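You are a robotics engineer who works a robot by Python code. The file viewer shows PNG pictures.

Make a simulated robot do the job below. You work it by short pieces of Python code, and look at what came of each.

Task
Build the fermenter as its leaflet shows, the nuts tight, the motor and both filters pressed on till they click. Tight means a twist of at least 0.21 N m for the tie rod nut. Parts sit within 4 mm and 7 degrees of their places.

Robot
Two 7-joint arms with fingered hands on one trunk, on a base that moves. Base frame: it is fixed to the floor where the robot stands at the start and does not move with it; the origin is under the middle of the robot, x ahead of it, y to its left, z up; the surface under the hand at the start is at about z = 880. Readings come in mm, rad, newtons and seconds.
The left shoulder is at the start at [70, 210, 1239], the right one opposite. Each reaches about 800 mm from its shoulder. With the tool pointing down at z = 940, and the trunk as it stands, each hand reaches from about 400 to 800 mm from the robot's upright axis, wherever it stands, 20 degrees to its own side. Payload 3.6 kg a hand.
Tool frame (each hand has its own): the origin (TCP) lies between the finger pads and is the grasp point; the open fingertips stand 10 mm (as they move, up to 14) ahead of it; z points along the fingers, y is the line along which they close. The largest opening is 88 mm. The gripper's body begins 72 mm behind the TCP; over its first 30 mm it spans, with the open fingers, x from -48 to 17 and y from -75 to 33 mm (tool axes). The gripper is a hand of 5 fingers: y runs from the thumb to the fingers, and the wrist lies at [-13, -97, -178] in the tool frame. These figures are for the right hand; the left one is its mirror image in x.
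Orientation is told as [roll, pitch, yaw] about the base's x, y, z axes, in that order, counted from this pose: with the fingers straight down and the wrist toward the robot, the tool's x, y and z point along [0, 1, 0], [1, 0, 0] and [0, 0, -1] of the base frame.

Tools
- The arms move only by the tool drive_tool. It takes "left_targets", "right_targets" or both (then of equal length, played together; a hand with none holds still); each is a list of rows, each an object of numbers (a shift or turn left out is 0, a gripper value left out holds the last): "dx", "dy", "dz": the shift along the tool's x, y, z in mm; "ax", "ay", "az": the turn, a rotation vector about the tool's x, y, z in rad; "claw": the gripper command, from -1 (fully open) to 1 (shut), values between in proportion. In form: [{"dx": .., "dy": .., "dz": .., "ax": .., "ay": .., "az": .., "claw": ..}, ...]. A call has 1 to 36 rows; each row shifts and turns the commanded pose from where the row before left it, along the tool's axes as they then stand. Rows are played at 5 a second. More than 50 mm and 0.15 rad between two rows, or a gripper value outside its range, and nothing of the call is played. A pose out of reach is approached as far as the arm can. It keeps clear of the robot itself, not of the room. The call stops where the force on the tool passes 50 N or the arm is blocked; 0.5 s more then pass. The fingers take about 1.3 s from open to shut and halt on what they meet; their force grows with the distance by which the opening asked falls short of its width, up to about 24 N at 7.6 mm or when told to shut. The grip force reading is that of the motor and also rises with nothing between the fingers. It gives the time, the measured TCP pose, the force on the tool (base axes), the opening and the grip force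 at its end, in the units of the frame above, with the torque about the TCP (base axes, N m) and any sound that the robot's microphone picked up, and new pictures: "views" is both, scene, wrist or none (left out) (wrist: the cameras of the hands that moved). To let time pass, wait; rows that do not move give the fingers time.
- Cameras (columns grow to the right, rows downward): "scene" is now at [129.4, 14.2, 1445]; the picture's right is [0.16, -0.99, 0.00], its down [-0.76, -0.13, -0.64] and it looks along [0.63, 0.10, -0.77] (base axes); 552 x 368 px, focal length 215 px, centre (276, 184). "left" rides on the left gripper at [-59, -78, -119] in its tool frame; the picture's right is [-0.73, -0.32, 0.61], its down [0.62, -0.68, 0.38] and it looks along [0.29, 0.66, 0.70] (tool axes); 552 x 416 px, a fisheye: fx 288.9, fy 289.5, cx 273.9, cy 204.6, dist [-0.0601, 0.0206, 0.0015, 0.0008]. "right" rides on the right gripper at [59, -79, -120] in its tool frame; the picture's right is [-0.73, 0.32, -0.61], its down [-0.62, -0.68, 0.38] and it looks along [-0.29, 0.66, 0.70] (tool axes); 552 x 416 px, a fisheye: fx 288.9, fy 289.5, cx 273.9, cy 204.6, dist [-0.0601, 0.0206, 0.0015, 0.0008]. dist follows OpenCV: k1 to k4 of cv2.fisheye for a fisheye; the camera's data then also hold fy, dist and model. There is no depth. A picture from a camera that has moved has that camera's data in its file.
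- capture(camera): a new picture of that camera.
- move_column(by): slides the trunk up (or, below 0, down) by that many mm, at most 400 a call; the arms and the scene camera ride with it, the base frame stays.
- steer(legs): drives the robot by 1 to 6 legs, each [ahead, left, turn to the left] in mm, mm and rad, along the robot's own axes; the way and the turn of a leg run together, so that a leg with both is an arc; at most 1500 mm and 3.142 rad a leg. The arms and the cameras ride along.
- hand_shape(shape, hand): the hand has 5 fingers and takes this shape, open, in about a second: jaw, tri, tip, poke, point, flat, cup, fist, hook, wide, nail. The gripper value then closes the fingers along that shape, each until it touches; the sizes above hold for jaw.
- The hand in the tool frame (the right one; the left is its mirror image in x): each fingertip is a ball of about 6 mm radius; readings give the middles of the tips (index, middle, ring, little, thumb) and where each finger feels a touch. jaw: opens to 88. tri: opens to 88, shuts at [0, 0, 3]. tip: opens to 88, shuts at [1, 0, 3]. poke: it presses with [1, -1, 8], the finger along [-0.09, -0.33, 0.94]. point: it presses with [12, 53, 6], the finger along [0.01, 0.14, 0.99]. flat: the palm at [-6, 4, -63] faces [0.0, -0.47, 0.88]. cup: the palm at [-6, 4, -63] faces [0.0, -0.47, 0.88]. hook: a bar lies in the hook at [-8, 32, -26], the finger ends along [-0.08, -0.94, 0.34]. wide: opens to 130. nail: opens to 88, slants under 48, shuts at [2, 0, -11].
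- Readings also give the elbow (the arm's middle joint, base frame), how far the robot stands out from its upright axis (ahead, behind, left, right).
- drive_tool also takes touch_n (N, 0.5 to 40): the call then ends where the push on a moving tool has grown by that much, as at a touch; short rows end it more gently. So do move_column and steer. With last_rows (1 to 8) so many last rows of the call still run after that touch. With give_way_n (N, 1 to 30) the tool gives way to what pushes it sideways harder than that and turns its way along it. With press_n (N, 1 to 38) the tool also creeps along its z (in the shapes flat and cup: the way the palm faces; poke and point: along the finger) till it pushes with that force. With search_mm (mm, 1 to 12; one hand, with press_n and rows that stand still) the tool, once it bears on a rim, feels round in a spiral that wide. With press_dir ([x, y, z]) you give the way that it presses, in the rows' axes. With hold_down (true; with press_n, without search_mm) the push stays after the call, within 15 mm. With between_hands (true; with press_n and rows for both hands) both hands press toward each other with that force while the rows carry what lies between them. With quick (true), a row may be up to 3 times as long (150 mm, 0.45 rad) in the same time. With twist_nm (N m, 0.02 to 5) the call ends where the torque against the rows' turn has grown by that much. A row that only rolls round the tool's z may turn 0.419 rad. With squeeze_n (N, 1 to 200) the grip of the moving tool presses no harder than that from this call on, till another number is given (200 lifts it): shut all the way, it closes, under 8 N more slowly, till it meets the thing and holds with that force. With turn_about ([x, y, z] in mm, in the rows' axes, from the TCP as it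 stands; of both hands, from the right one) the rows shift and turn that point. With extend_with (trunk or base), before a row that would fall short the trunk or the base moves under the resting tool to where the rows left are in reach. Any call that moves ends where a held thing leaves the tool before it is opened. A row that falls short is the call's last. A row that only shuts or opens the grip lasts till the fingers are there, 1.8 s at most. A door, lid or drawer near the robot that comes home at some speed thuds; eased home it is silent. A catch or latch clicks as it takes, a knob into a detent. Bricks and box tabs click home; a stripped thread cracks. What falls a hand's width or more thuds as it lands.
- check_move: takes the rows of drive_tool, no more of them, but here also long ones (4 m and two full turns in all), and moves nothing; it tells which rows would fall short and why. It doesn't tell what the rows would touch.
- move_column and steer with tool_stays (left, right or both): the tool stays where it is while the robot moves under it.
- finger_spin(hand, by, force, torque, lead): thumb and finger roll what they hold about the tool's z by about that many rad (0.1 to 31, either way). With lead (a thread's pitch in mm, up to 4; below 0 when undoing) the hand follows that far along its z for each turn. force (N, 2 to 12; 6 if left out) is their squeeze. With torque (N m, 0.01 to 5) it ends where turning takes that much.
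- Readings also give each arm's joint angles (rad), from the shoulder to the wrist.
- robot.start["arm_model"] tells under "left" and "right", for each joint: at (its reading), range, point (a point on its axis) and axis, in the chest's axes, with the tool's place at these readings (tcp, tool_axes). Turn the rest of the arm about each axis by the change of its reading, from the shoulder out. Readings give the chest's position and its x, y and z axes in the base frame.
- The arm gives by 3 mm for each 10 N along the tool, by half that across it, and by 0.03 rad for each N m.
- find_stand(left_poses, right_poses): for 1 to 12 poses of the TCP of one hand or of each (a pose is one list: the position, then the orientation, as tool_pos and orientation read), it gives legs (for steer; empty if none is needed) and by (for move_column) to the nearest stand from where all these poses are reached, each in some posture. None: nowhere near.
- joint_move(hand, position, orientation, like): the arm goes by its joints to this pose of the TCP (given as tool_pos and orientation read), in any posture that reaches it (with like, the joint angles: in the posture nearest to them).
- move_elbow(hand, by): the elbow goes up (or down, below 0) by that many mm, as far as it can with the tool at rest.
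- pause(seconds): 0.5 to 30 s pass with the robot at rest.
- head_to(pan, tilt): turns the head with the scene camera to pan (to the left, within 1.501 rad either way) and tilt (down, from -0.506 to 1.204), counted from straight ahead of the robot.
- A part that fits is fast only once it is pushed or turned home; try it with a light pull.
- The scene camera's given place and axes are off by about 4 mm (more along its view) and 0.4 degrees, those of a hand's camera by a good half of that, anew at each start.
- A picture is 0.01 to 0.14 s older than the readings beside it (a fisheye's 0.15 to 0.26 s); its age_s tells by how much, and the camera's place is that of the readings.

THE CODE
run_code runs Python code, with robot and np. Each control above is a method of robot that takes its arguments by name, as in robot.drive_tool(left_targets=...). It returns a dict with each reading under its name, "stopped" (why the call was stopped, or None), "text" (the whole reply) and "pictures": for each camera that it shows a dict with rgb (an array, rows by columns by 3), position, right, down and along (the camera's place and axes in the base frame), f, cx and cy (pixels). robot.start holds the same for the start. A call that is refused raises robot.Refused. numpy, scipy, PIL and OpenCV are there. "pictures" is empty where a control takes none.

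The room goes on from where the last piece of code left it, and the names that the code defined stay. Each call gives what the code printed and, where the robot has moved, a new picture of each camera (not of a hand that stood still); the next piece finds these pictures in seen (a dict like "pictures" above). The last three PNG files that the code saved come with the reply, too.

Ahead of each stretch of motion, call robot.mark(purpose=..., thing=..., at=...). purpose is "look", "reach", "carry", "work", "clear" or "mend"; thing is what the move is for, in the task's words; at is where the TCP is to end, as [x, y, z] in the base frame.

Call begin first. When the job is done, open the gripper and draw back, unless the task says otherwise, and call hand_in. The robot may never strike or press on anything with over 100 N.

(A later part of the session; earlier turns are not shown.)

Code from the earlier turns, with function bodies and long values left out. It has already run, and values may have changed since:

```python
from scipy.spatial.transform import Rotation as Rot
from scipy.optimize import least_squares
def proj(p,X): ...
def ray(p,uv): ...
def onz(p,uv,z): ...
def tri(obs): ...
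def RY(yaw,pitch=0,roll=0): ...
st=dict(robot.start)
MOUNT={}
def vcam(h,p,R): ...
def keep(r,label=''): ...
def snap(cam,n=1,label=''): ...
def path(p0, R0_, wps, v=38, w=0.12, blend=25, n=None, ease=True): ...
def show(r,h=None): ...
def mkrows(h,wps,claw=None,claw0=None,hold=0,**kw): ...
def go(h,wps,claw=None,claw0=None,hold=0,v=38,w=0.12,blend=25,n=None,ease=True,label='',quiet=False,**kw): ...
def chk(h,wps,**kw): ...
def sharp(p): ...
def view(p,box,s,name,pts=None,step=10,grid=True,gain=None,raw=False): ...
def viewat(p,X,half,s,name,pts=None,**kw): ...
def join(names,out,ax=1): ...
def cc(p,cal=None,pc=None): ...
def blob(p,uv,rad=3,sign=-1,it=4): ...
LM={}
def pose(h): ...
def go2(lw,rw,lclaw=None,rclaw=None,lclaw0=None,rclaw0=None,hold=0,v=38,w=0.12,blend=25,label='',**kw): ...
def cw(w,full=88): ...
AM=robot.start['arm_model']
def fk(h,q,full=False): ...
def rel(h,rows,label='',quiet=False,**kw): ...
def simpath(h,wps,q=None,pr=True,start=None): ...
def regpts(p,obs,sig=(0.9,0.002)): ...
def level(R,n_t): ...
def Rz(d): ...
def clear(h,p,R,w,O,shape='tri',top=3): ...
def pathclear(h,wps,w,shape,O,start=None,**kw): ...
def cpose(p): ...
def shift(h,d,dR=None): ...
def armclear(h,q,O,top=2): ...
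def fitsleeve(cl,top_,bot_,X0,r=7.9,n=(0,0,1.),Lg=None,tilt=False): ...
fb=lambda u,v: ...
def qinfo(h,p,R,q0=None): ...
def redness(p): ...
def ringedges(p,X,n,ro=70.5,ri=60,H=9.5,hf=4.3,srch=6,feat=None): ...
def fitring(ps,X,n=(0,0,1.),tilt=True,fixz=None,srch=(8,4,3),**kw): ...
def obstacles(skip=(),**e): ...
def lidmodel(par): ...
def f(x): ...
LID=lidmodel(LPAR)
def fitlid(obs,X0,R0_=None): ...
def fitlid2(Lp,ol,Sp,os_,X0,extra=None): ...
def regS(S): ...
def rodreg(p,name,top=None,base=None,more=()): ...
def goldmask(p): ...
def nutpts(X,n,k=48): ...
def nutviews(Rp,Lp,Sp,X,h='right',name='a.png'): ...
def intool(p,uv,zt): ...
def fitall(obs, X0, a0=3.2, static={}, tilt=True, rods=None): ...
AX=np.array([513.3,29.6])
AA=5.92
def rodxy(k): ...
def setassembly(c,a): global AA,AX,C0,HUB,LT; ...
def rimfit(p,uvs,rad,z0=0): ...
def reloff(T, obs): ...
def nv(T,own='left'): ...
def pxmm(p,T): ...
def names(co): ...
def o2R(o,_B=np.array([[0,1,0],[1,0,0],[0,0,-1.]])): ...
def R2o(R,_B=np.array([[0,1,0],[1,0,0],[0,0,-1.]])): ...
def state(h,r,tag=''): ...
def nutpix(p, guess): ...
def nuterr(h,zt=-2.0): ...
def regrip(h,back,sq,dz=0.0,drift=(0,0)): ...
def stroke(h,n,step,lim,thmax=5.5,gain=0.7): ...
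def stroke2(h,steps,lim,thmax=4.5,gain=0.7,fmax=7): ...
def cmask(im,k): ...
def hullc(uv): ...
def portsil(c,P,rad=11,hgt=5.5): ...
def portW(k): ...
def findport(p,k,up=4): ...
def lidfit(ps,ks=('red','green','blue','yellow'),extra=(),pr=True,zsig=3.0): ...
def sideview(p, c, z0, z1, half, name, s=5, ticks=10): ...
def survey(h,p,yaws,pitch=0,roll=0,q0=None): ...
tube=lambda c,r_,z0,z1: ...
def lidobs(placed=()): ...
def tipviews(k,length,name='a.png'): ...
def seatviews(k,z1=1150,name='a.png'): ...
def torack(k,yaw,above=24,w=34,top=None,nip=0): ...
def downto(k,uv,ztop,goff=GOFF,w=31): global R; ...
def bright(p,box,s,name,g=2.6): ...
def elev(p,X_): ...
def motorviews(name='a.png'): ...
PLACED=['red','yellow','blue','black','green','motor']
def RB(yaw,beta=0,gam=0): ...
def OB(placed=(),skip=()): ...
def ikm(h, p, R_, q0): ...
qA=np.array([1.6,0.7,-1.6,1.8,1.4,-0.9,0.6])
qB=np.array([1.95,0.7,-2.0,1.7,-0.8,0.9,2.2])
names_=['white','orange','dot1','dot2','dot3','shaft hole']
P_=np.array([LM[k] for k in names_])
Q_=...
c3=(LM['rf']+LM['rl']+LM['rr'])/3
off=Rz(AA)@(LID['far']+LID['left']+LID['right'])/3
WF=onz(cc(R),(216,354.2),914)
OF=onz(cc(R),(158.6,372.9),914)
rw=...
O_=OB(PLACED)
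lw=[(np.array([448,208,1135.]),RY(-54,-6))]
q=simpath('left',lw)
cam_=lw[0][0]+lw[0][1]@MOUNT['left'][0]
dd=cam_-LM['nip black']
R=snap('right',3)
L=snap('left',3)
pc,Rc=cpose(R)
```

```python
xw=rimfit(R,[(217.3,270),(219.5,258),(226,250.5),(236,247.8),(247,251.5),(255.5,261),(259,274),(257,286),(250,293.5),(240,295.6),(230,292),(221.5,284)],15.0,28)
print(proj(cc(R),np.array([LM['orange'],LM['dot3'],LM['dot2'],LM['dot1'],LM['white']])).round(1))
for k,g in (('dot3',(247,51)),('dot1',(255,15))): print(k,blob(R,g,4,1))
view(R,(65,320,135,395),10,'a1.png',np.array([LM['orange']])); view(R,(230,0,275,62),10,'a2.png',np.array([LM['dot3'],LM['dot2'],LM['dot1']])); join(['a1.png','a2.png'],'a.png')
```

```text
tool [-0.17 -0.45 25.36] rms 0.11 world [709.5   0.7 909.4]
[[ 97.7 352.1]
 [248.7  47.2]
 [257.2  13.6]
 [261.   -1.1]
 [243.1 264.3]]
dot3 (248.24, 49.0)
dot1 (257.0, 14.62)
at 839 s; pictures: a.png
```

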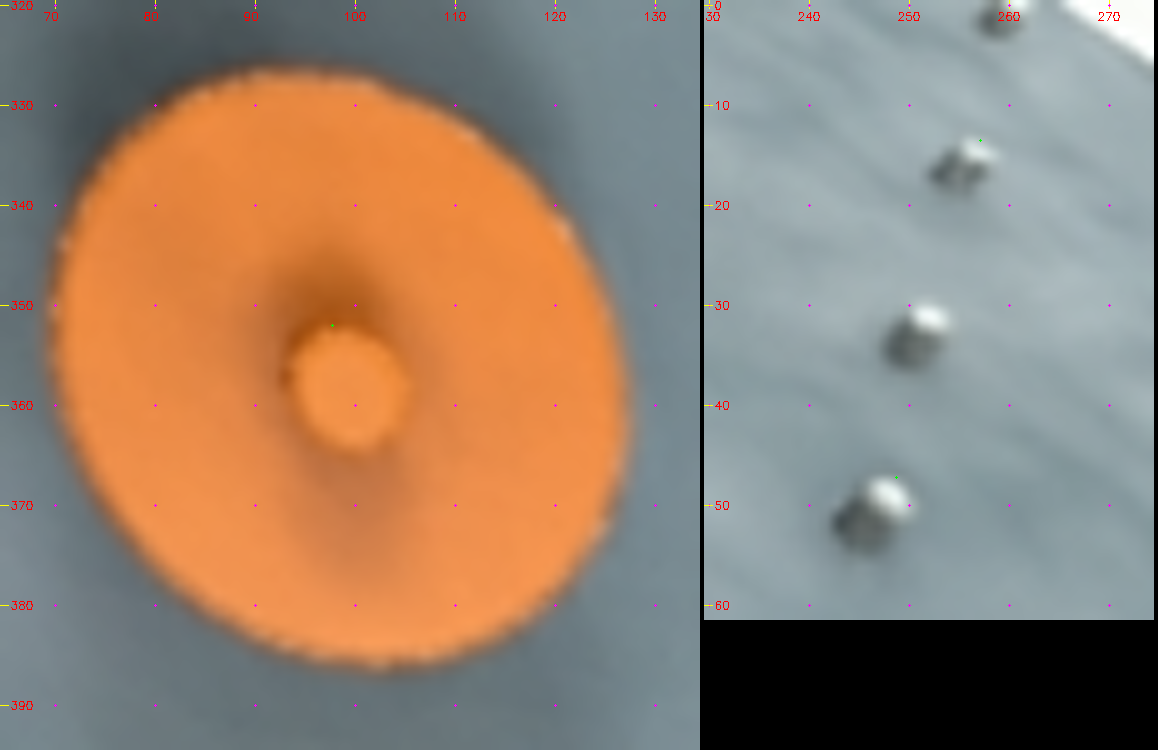

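```python
regpts(R,[(LM['orange'],(99.4,358.3)),(LM['white'],(246,269)),(LM['dot3'],(248.2,49.0)),(LM['dot2'],(257.0,14.6))],sig=(3.5,0.002))
pc,Rc=cpose(R); print(pc,Rc.T@(LM['white']-[0,0,7.5]-pc))
xo=rimfit(R,[(69.5,352),(73,338),(82,329.5),(94,326),(108,330.5),(120,341),(127.5,360),(124,374),(115,383),(102,386.3),(88,382),(76,371)],15.0,28)
xw=rimfit(R,[(217.3,270),(219.5,258),(226,250.5),(236,247.8),(247,251.5),(255.5,261),(259,274),(257,286),(250,293.5),(240,295.6),(230,292),(221.5,284)],15.0,28)
```

```text
reg right [-0.96 -2.44  0.9 ] [0.06 0.04 0.11] res [ 0.2  0.1 -1.5 -0.1  0.7 -0.3  0.2  0. ]
[708.13   3.74 934.58] [-0.72  0.64 28.25]
tool [  51.52  -65.75 -121.07] rms 0.0 world [ 638.7  -43.6 1055.3]
tool [-0.17 -0.45 25.36] rms 0.11 world [708.2   3.4 909.2]
at 839 s; pictures: none, as the robot has not moved
```

```python
e=np.array([-0.7,0.5,27.7])-[0.2,0,-1.2]
d=Rc@e
r=go('right',[shift('right',[d[0],d[1],-12]),shift('right',d)],claw=cw(41),v=13,hold=1,views='none')
R=snap('right',3); pc,Rc=cpose(R); print(pc)
view(R,(206,205,316,315),8,'a.png',np.array([pc+Rc@np.array([0.2,0,-1.2]),pc+Rc@np.array([0.2,0,-8.7])]))
print(proj(cc(R),np.array([LM['orange'],LM['dot3'],LM['dot2']])).round(1))
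view(R,(60,330,140,415),9,'b.png',np.array([LM['orange']]))
```

```text
right pos [711.9, 3.1, 904.9] ori [ 0.  -0.3 72. ] F [-0.7, -0.3, -0.2] T [0.02, 0.01, -0.01] w 40.6 gf 0.1
t 840.2 stopped: None ["right joints allow a turn about the tool's z of: [0.524, -0.175]"]
[711.13   1.94 906.93]
[[ 97.1 359. ]
 [261.1  31.4]
 [266.9   1.2]]
at 840 s; pictures: scene, right, a.png, b.png
```

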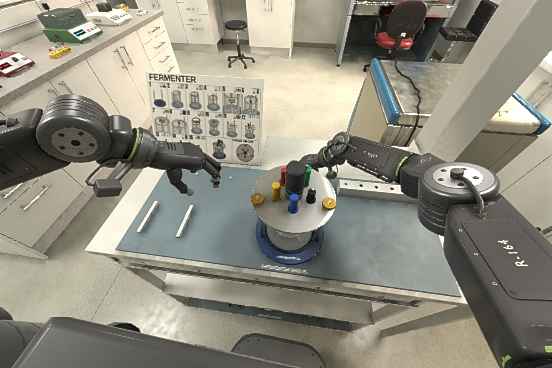

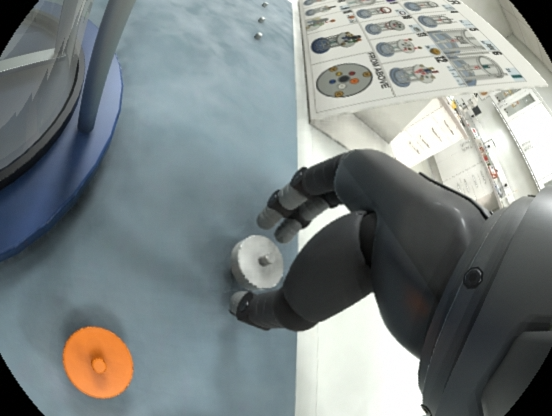

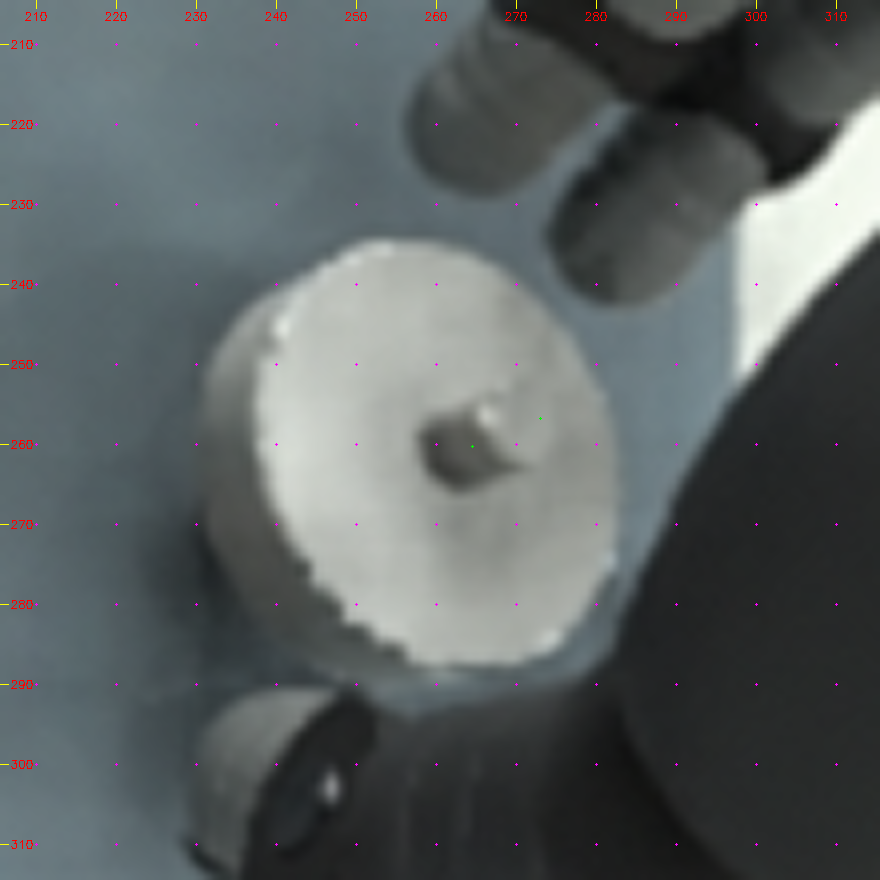

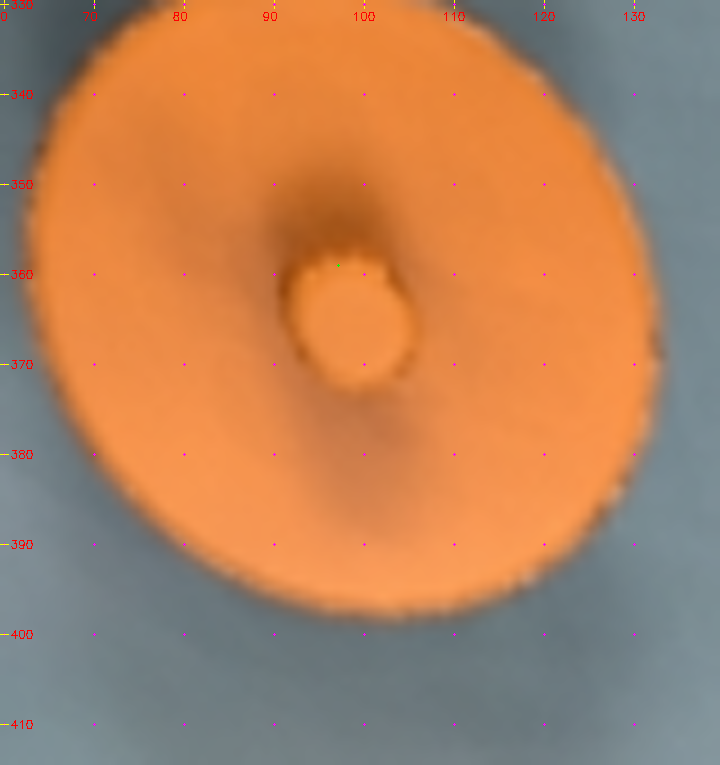

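```python
regpts(R,[(LM['orange'],(98.5,365.2)),(LM['white'],(270,257.3)),(LM['dot3'],blob(R,(260,34),4,1))],sig=(3.5,0.002))
pc,Rc=cpose(R); print(pc,Rc.T@(LM['white']-[0,0,7.5]-pc))
xw=rimfit(R,[(237.3,256),(240,245),(246,237.5),(255,234.2),(267,238),(277,248),(282.8,263),(282,275),(276,284),(266,287.7),(255,286),(244,275)],15.2,0)
```

```text
reg right [-0.49 -2.08  0.5 ] [0.12 0.03 0.08] res [ 0.2  0.  -0.7  0.   1.  -0.5]
[710.13   4.22 907.19] [ 1.03 -0.28  0.86]
tool [-0.06  0.93  2.58] rms 0.24 world [710.5   5.1 904.6]
at 840 s; pictures: none, as the robot has not moved
```

```python
r=rel('right',[dict(dx=0.3,dy=0.2,dz=2.6,claw=cw(37)),dict(claw=1),dict()],squeeze_n=7.5,views='none',quiet=True); state('right',r,'closed'); tch=r.get('right_touch'); print(tch,r['right_gripper_force'])
R=snap('right',3); pc,Rc=cpose(R); print(pc)
view(R,(206,205,316,315),8,'a.png',np.array([pc+Rc@np.array([0.2,0,-1.2]),pc+Rc@np.array([0.2,0,-8.7])]))
```

```text
closed yaw 72.0 p [711.5   4.2 902.5] Ftool [ 0.4 -0.  -0. ] Tz 0.01 w 23.6 idx [ 7.3 17.2  2.5] mid [-7.1 17.4  3.7] th [ -0.1 -18.3   1.9] 
[[5.7, 14.4, 1.8], [-4.9, 13.1, 1.8], None, None, [0.7, -15.6, 0.7]] 5.7
[711.51   1.45 904.65]
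at 842 s; pictures: scene, right, a.png
```

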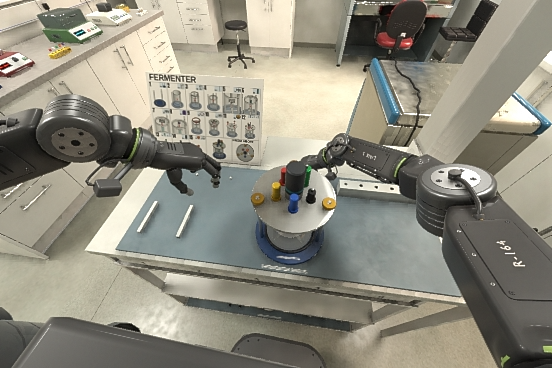

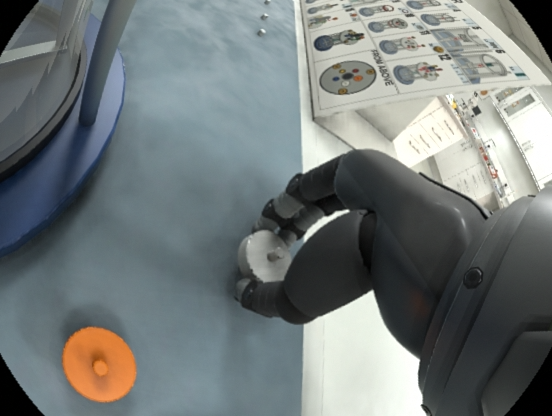

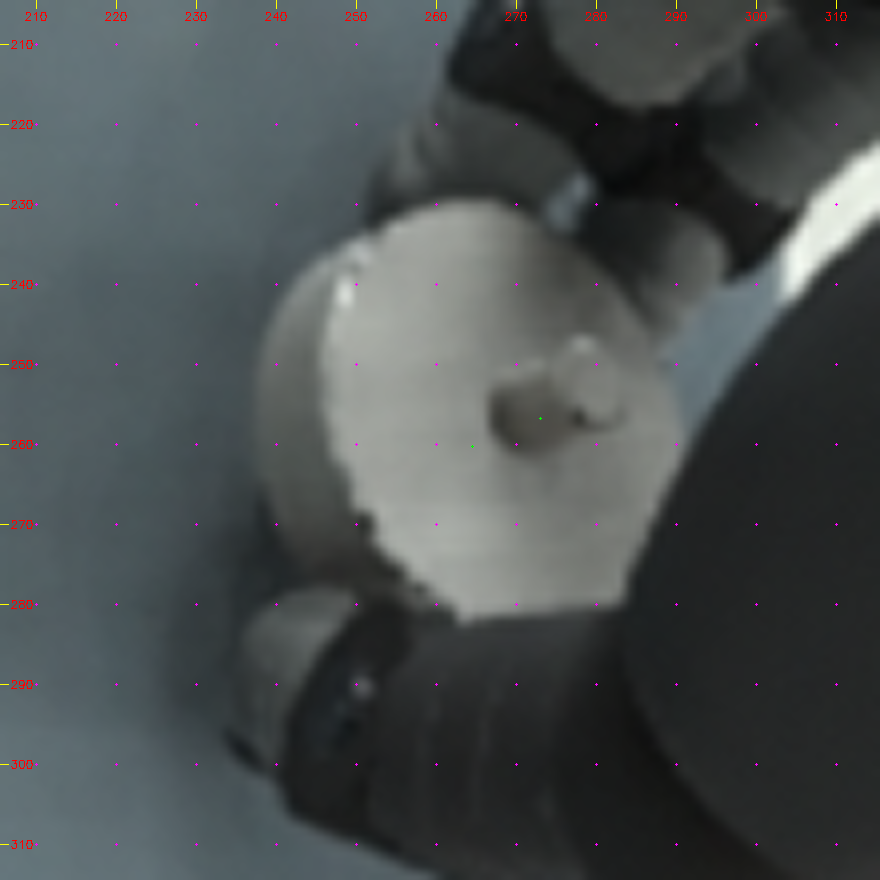

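```python
def discfit(p,toprim,botrim,nip,base=None,rad=15.2,th=8.5,hn=7.5,x0=(0,0,-3)):
    pc,Rc=cpose(p); c=cc(p); a_=np.linspace(0,2*np.pi,181)
    def model(x):
        Rb=Rot.from_rotvec([x[3],x[4],0]).as_matrix(); ring=np.c_[rad*np.cos(a_),rad*np.sin(a_),0*a_]
        W=lambda P:proj(c,pc+(x[:3]+np.atleast_2d(P)@Rb.T)@Rc.T)
        return W(ring),W(ring+[0,0,th]),W([0,0,-hn])[0],W([0,0,0.])[0]
    def dist(pts,cur):
        out=[]
        for u in pts:
            dd=np.linalg.norm(cur[:-1]-u,axis=1); i=dd.argmin(); t=cur[i+1]-cur[i-1 if i else -2]; nn=np.array([t[1],-t[0]])/np.linalg.norm(t); out.append((np.array(u)-cur[i])@nn)
        return out
    def f(x):
        A,B_,n_,b_=model(x); o=dist(toprim,A)+dist(botrim,B_)+list((n_-nip)*0.5)
        return np.r_[o,x[3:]*2]
    s=least_squares(f,np.r_[x0,0,0]); x=s.x; print('top centre (tool)',x[:3].round(2),'tilt deg (about x,y)',np.degrees(x[3:]).round(1),'rms',s.fun.std().round(2))
    return x[:3],Rot.from_rotvec([x[3],x[4],0]).as_matrix()@np.array([0,0,1.])
tc,ax_=discfit(R,[(245.4,251),(247.5,241),(254,233),(264,229.2),(273,232.5),(282,240),(288,249),(291,258),(247,261),(252,271),(260,280.5)],[(237.2,257),(238.5,247),(243,238.5),(238.5,267),(242.5,275.5)],(279.3,252.3))
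print(st['right_fingertips'])
regpts(R,[(LM['orange'],(100.2,367.3)),(LM['dot3'],blob(R,(262,31),4,1))],sig=(3.5,0.002)); pc,Rc=cpose(R); print(pc,pc+Rc@tc)
```

```text
top centre (tool) [ 0.4   0.86 -5.63] tilt deg (about x,y) [2.1 0.8] rms 0.31
[[7.3, 17.2, 2.5], [-7.1, 17.4, 3.7], [-21.1, -5.9, -50.6], [-30.4, -6.8, -56.1], [-0.1, -18.3, 1.9]]
reg right [-1.59 -2.59  1.38] [-0.02  0.01  0.03] res [-0.  -0.   0.1  0.1]
[709.96   4.2  903.72] [709.83   5.13 909.35]
at 842 s; pictures: none, as the robot has not moved
```

```python
O_=OB(PLACED,skip=['white','mat'])
pr,Rr=pose('right')
lift=[(pr+[2,-2,35],Rr),(np.array([716,-20,1020.]),RY(70)),(np.array([690,-75,1130.]),RY(60))]
q1=simpath('right',lift); pathclear('right',lift,25,'tri',O_)
NB=LM['nip black']; pE=np.array([NB[0]-2,NB[1]-6,1172.])
q2,e_,mg,j=ikm('right',pE,RY(-21),qA); print(q2.round(2),mg)
for s in np.linspace(0,1,11):
    q=q1+(q2-q1)*s; p_,R_=fk('right',q); print(round(s,1),p_.round(),np.degrees(R2o(R_)).round(),'tilt',round(np.degrees(np.arccos(-R_[2,2]))),clear('right',p_,R_,25,O_,'tri',1)[0][:2],armclear('right',q,O_,1))
rw=lift+[(np.array([600,-110,1185.]),RY(30)),(np.array([520,-60,1190.]),RY(-5)),(pE,RY(-21))]
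chk('right',rw,v=38,w=0.14);
```

```text
[714.   2. 938.] [ 1.45  0.18 -1.95  0.81 -0.81  0.72  2.18] 0.0 0.0 elbow [ 458. -234. 1216.] cam [ 633.  -55. 1057.]
[ 716.  -20. 1020.] [ 1.64  0.3  -1.99  1.   -0.82  0.76  2.34] 0.0 0.0 elbow [ 457. -269. 1274.] cam [ 634.  -74. 1140.]
[ 690.  -75. 1130.] [ 1.97  0.52 -2.1   1.36 -0.87  0.75  2.67] 0.0 0.0 elbow [ 420. -335. 1360.] cam [ 600. -113. 1250.]
   lid (28.2, 3, [713, 2, 929], [66, -85, -130])
   gasket (54.3, 2, [713, 3, 921], [66, -85, -130])
   orange (55.2, 0, [712, 4, 906], [5, -29, -43])
   glass (58.9, 0, [712, 4, 906], [66, -85, -129])
   nut far (72.9, 7, [714, -4, 959], [66, -85, -129])
[ 2.52  0.17 -2.14  2.13  1.68 -1.19  2.13] 0.22275823184055188
code307:8: RuntimeWarning: invalid value encountered in arccos
  q=q1+(q2-q1)*s; p_,R_=fk('right',q); print(round(s,1),p_.round(),np.degrees(R2o(R_)).round(),'tilt',round(np.degrees(np.arccos(-R_[2,2]))),clear('right',p_,R_,25,O_,'tri',1)[0][:2],armclear('right',q,O_,1))
Traceback (most recent call last):
  File "code307", line 8, in <module>
    q=q1+(q2-q1)*s; p_,R_=fk('right',q); print(round(s,1),p_.round(),np.degrees(R2o(R_)).round(),'tilt',round(np.degrees(np.arccos(-R_[2,2]))),clear('right',p_,R_,25,O_,'tri',1)[0][:2],armclear('right',q,O_,1))
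                                                                                                        ~~~~~^^^^^^^^^^^^^^^^^^^^^^^^^^^^^^^^^
ValueError: cannot convert float NaN to integer
at 842 s; pictures: none, as the robot has not moved
```

```python
tiltof=lambda R_: round(float(np.degrees(np.arccos(np.clip(-R_[2,2],-1,1)))))
for s in np.linspace(0,1,11):
    q=q1+(q2-q1)*s; p_,R_=fk('right',q); print(round(s,1),p_.round(),np.degrees(R2o(R_)).round(),'tilt',tiltof(R_),clear('right',p_,R_,25,O_,'tri',1)[0][:2],armclear('right',q,O_,1))
rw=lift+[(np.array([600,-110,1185.]),RY(30)),(np.array([520,-60,1190.]),RY(-5)),(pE,RY(-21))]
rows=mkrows('right',rw,v=38,w=0.14); print(len(rows))
print(robot.check_move(right_targets=rows)['text'][:900])
```

```text
0.0 [ 690.  -75. 1130.] [ 0.  0. 60.] tilt 0 (111.1, 'lid') [(199.7, 'post')]
0.1 [ 674.   -4. 1174.] [  6. -13.  60.] tilt 14 (100.9, 'nut far') [(194.9, 'in motor')]
0.2 [ 658.   50. 1217.] [ 13. -23.  55.] tilt 26 (116.0, 'nut far') [(179.3, 'in motor')]
0.3 [ 646.   89. 1254.] [ 22. -29.  46.] tilt 36 (128.0, 'in motor') [(167.3, 'in motor')]
0.4 [ 638.  112. 1279.] [ 30. -31.  35.] tilt 42 (144.3, 'in motor') [(159.1, 'in motor')]
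0.5 [ 631.  122. 1287.] [ 36. -29.  23.] tilt 45 (146.4, 'in motor') [(154.3, 'in motor')]
0.6 [ 623.  120. 1278.] [ 37. -24.  13.] tilt 43 (139.6, 'in motor') [(152.2, 'in motor')]
0.7 [ 609.  104. 1256.] [ 34. -17.   4.] tilt 37 (115.2, 'in motor') [(151.5, 'in motor')]
0.8 [ 585.   75. 1225.] [ 26. -10.  -5.] tilt 28 (72.3, 'in motor') [(151.5, 'in motor')]
0.9 [ 548.   33. 1194.] [ 14.  -4. -13.] tilt 15 (20.3, 'in motor') [(153.0, 'in motor')]
1.0 [ 499.  -18. 1172.] [  0.   0. -21.] tilt 0 (21.0, 'in motor') [(156.2, 'in motor')]
19
right hand would fall short: row 10, 11, 12, 13, 14, 15, 16, 17, 18, 19 (row 10: joint 3, 7 at its end (1 is at the shoulder); short by 10.0 mm and 0.052 rad; another posture of the arm reaches the last pose; with extend_with the robot looks for a place from which the rows are in reach)
right fingertips at the last pose, as now bent (base frame): [[518.0, -18.0, 1169.0], [512.0, -31.0, 1168.0], [485.0, -35.0, 1223.0], [481.0, -43.0, 1228.0], [481.0, -11.0, 1170.0]]
at 842 s; pictures: scene
```

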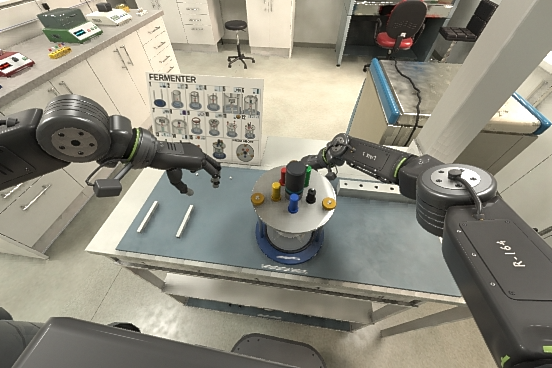

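```python
def transit(amp,mid):
    W=[]; pS=np.array([690,-75,1130.])
    for s in np.linspace(0,1,9)[1:]:
        q=q1+(q2-q1)*s; Rj=fk('right',q)[1]
        Rl_=level(Rj,np.array([0,0,-1.]))               # same heading, upright
        rv=Rot.from_matrix(Rj@Rl_.T).as_rotvec()
        Rs=Rot.from_rotvec(rv*amp).as_matrix()@Rl_
        p_=(1-s)**2*pS+2*s*(1-s)*np.array(mid,float)+s**2*pE
        W.append((p_,Rs))
    W[-1]=(pE,RY(-21)); return W
for amp,mid in ((0.5,(600,-80,1260)),(0.7,(600,-80,1260)),(0.85,(600,-60,1270)),(1.0,(600,-40,1290))):
    W=lift+transit(amp,mid); rows=mkrows('right',W,v=40,w=0.14,blend=15)
    t=robot.check_move(right_targets=rows)['text'].split('\n')[0]; print(amp,len(rows),max(tiltof(w[1]) for w in W),t[:200])
```

```text
0.5 21 22 right hand would fall short: row 12, 13, 14, 15, 16, 17, 18, 19, 20, 21 (row 12: joint 3, 7 at its end (1 is at the shoulder); short by 6.0 mm and 0.052 rad; another posture of the arm reaches the las
0.7 22 31 right hand would fall short: row 13 (row 13: joint 3, 7 at its end (1 is at the shoulder); short by 3.0 mm and 0.035 rad; another posture of the arm reaches the last pose; with extend_with the robot l
0.85 23 38 every row is in reach
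1.0 24 45 every row is in reach
at 842 s; pictures: scene
```

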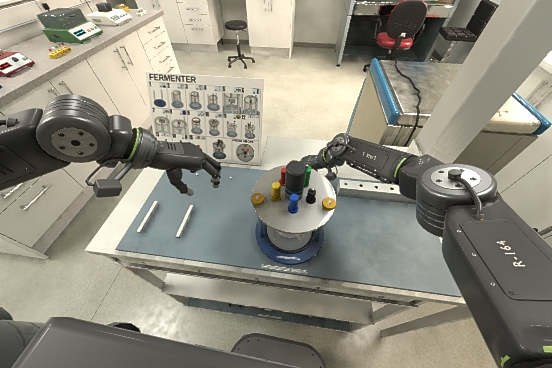

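```python
pE=np.array([NB[0]-1,NB[1]-10,1178.]); q2=ikm('right',pE,RY(-21),qA)[0]
W=lift+transit(0.92,(600,-70,1275))+[(np.array([NB[0]-0.7,NB[1]-1.5,1148.]),RY(-21))]
pathclear('right',W,25,'tri',O_,blend=15)
O3={k:O_[k] for k in O_ if k.startswith(('in ','nip','nut'))}
print(min((round(float(f(np.array([p_+R_@[0,0,-1.5]]))[0])-15.5,1),k) for p_,R_ in path(*pose('right'),W,v=8,w=0.04,blend=15) for k,f in O3.items()))
rows=mkrows('right',W,v=38,w=0.13,blend=15,hold=2); t=robot.check_move(right_targets=rows)['text'].split('\n')[0]; print(len(rows),t)
if t.startswith('every row'):
    robot.mark(purpose='carry',thing='white filter',at=[501,-12,1118])
    r=rel('right',rows,views='none',squeeze_n=8); print(r['right_joint angles'],r['right_fingertips'],r.get('right_touch'))
    R=snap('right',3); L=snap('left',3); S=snap('scene',3); pc,Rc=cpose(R); print(pc)
    def filtviews(N_,name='a.png'):
        pc,Rc=cpose(R); P_=np.array([N_,pc+Rc@(tc+19.5*ax_)])
        view(R,(196,215,306,325),6,'a1.png',P_); sideview(L,N_,N_[2]-25,N_[2]+55,30,'a2.png',s=9,ticks=5); sideview(S,N_,N_[2]-25,N_[2]+55,30,'a3.png',s=9,ticks=5); join(['a1.png','a2.png','a3.png'],name)
    filtviews(NB)
```

```text
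in motor (15.3, 90, [500, -14, 1148], [2, -26, -16])
   in green (21.3, 90, [500, -14, 1148], [7, 18, 2])
   nip green (22.7, 90, [500, -14, 1148], [8, 29, -6])
   lid (28.0, 3, [713, 2, 929], [66, -85, -130])
   in blue (30.0, 90, [500, -14, 1148], [0, -18, 2])
(6.0, 'in motor')
28 every row is in reach
right pos [663.3, -72.4, 1166.4] ori [  8.4 -16.   57.5] F [1.4, -0.2, 0.0] T [-0.01, 0.01, 0.03] w 0.0 gf 1.8
t 844.8 stopped: stopped in row 12 (right hand): the held thing left the tool; the commanded pose is now the measured one ["right joints allow a turn about the tool's z of: [0.349, -0.873]", 'heard: thud', 'stopped in row 12 (right hand): the held thing left the tool; the commanded pose is now the measured one']
[1.93, 0.75, -1.957, 1.569, -0.761, 0.609, 2.621] [[8.2, 7.4, 4.0], [-7.7, 6.0, 4.4], [-20.9, -6.1, -47.1], [-29.0, -7.4, -51.9], [-0.4, -7.5, 3.4]] None
[ 661.21  -75.93 1166.87]
at 847 s; pictures: scene, right, a.png
```

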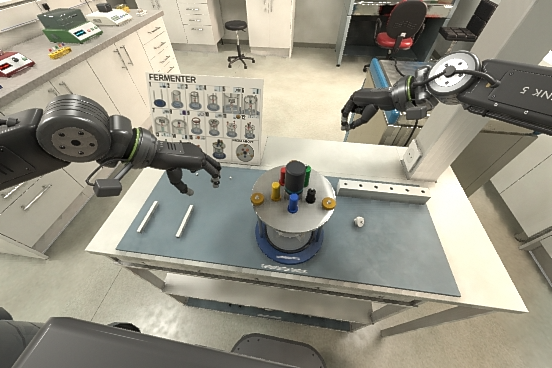

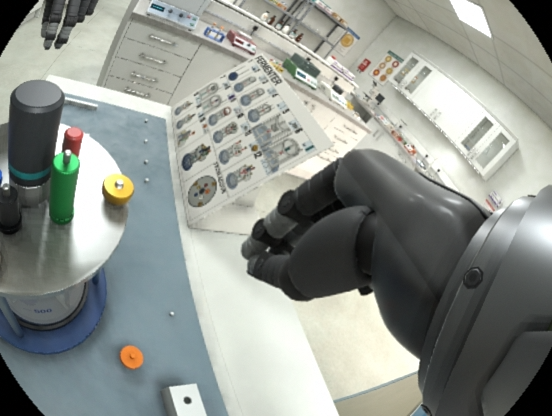

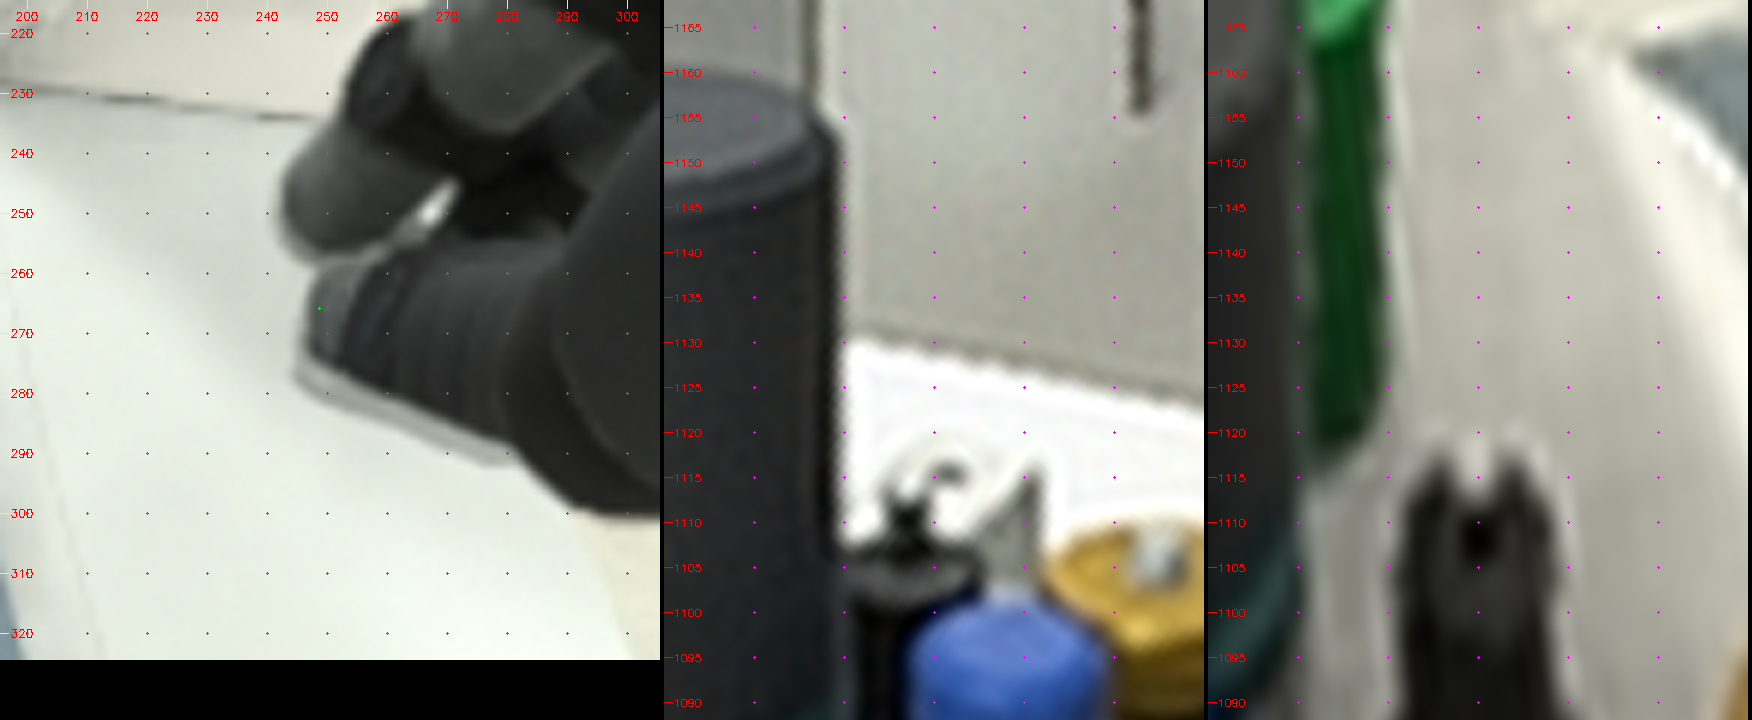

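```python
import inspect
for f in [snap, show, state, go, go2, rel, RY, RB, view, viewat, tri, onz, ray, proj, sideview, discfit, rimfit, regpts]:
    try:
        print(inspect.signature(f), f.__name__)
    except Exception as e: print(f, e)
S=snap('scene',4); R_=snap('right',3); L_=snap('left',2)
print(type(S), S.keys() if hasattr(S,'keys') else None)
from PIL import Image
im=Image.fromarray(S['rgb'].astype(np.uint8)).resize((1656,1104),Image.LANCZOS).crop((300,150,1500,1000)); im.save('a.png')
im=Image.fromarray(R_['rgb'].astype(np.uint8)).resize((1104,832),Image.LANCZOS); im.save('b.png')
```

```text
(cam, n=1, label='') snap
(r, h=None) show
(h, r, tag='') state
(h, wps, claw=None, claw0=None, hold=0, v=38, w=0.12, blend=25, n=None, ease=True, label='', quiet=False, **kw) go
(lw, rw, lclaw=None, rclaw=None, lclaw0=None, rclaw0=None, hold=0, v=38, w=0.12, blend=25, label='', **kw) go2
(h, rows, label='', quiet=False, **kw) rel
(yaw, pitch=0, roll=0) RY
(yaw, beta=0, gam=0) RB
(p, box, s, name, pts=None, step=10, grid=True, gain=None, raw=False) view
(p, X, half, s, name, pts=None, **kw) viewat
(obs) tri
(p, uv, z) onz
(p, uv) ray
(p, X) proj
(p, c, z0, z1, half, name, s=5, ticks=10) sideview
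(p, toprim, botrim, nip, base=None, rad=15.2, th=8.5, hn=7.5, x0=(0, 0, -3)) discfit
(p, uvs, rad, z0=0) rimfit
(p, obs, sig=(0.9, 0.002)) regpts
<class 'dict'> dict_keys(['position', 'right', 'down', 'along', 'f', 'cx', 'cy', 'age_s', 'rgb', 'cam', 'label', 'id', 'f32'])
at 847 s; pictures: a.png, b.png
```

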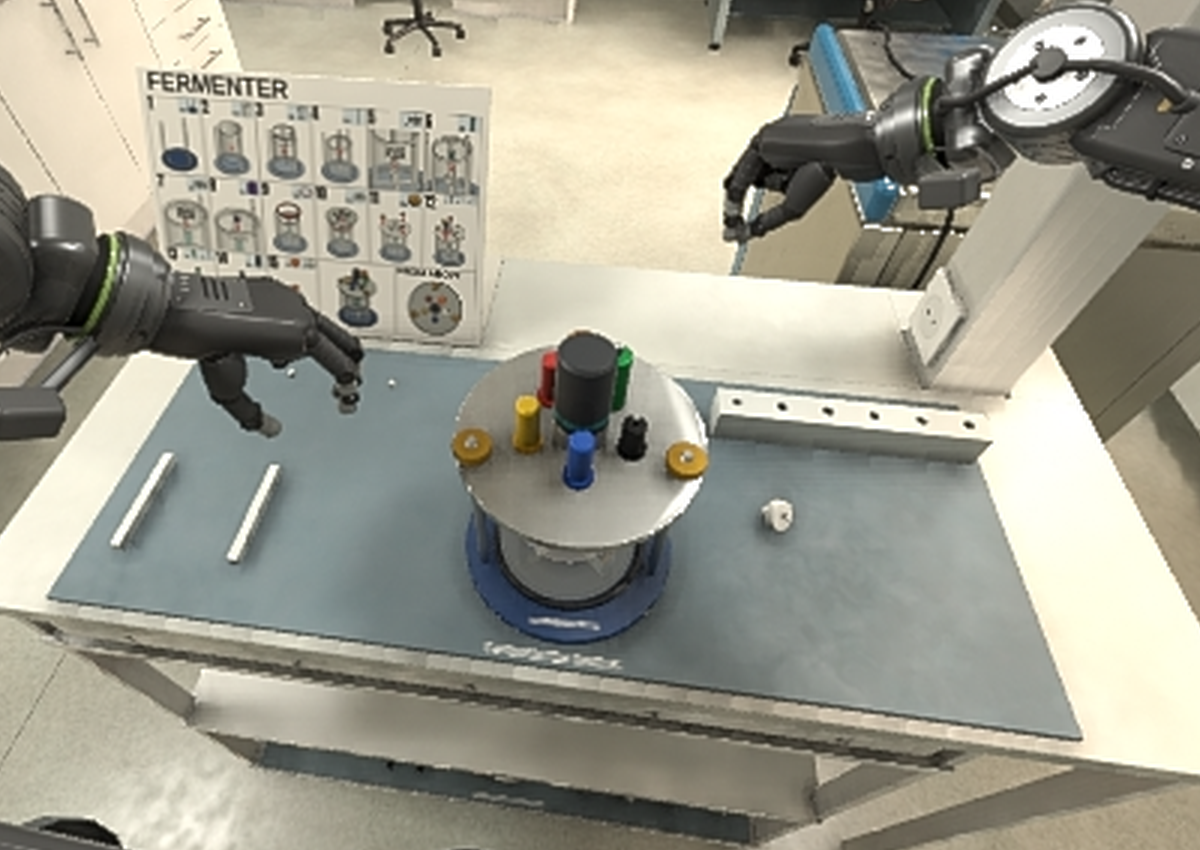

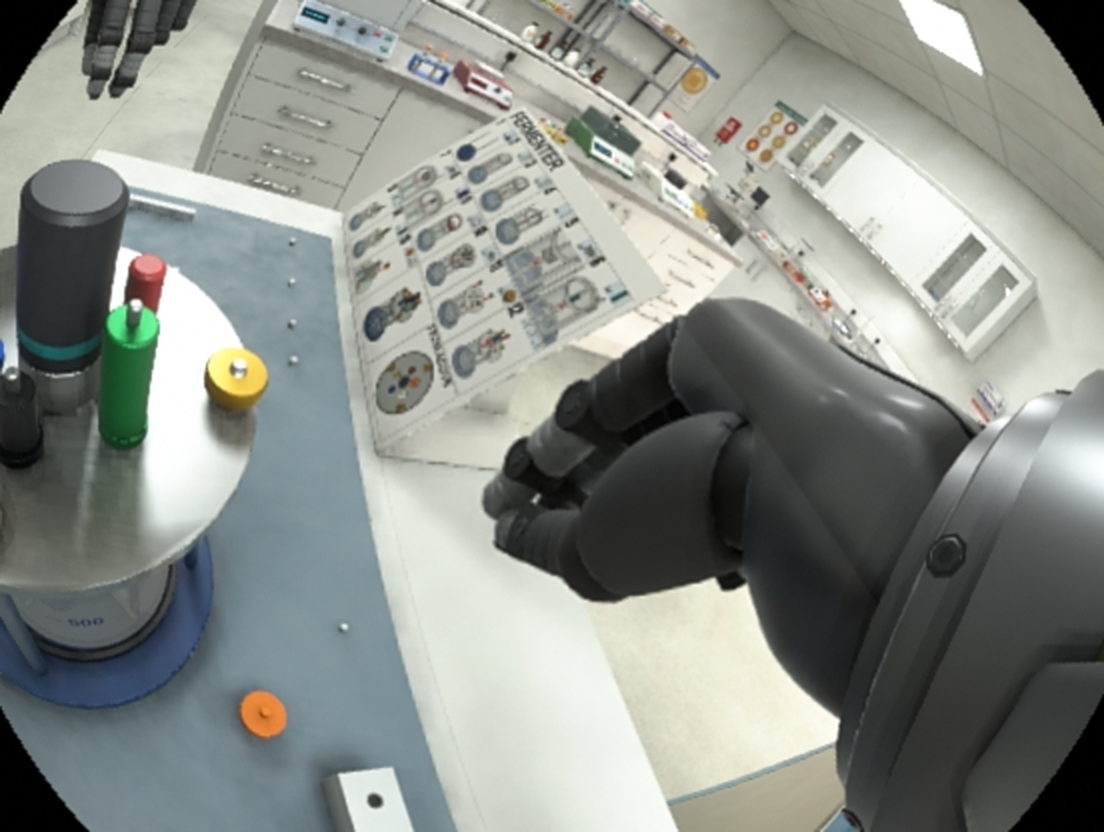

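```python
S=snap('scene',12)
view(S,(345,208,375,238),28,'a.png',step=5)
print(onz(S,(359.5,221.5),900))
```

```text
[ 581.05 -172.52  900.  ]
at 847 s; pictures: a.png
```

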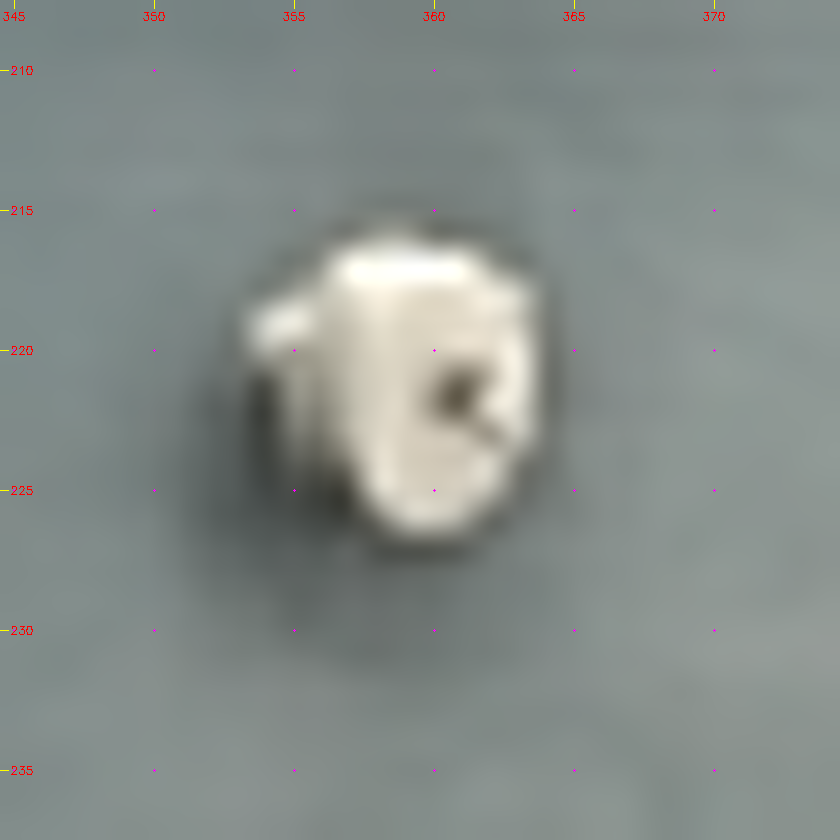

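```python
print(q1,q2,pE,qA,qB); print(np.array(AM['right']['range']))
print(st.get('right_fingertips'))
```

```text
[ 1.97  0.52 -2.1   1.36 -0.87  0.75  2.67] [ 2.54  0.19 -2.14  2.13  1.69 -1.2   2.11] [ 499.76  -22.28 1178.  ] [ 1.6  0.7 -1.6  1.8  1.4 -0.9  0.6] [ 1.95  0.7  -2.    1.7  -0.8   0.9   2.2 ]
[[-1.15  2.97]
 [-0.4   2.57]
 [-2.57  2.57]
 [ 0.03  2.51]
 [-2.86  2.86]
 [-1.41  1.41]
 [-3.    3.  ]]
[[8.2, 7.4, 4.0], [-7.7, 6.0, 4.4], [-20.9, -6.1, -47.1], [-29.0, -7.4, -51.9], [-0.4, -7.5, 3.4]]
at 847 s; pictures: none, as the robot has not moved
```

```python
import cv2
from PIL import ImageDraw
FSEG=[(6.25,-15.25,-4.25),(15.2,-4.25,4.25),(2.75,4.25,12.25)]   # radius, from, to along the axis (0 = disc middle)
def axv(az,el): az,el=np.radians([az,el]); return np.array([np.cos(az)*np.cos(el),np.sin(az)*np.cos(el),np.sin(el)])
def frings(c,a,n=48,seg=None):
    u=np.cross(a,[0.3,0.1,1.]) if abs(a[2])<.9 else np.cross(a,[1.,0,0]); u/=np.linalg.norm(u); v=np.cross(a,u); t=np.linspace(0,2*np.pi,n+1)
    ring=np.outer(np.cos(t),u)+np.outer(np.sin(t),v)
    return [(c+a*s0+r*ring,c+a*s1+r*ring) for r,s0,s1 in (seg or FSEG)]
def foverlay(p,c,a,half,s,name=None,cen=None,gain=1.0):
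    cam=cc(p); u,v=proj(cam,c)[0] if cen is None else cen; x0=int(u-half); y0=int(v-half)
    src=np.clip(sharp(p)*gain,0,255).astype(np.uint8)
    im=Image.fromarray(src).crop((x0,y0,x0+2*half,y0+2*half)).resize((2*half*s,2*half*s),Image.LANCZOS); d=ImageDraw.Draw(im)
    for (A,B),col in zip(frings(c,a),[(0,255,0),(255,0,0),(0,0,255)]):
        for Q in (A,B):
            for q in (proj(cam,Q)-[x0,y0]+.5)*s: d.ellipse([q[0]-1,q[1]-1,q[0]+1,q[1]+1],fill=col)
    if name: im.save(name)
    return im
def hcat(ims,name):
    W=sum(i.width for i in ims); H=max(i.height for i in ims); o=Image.new('RGB',(W,H)); x=0
    for i in ims: o.paste(i,(x,0)); x+=i.width
    o.save(name)
c=onz(S,(359.3,221.3),887+14.5); print(c)
hcat([foverlay(S,c,axv(az,38.5),10,24) for az in (-80,-95,-110,-125)],'a.png')
```

```text
[ 580.66 -171.48  901.5 ]
at 847 s; pictures: a.png
```

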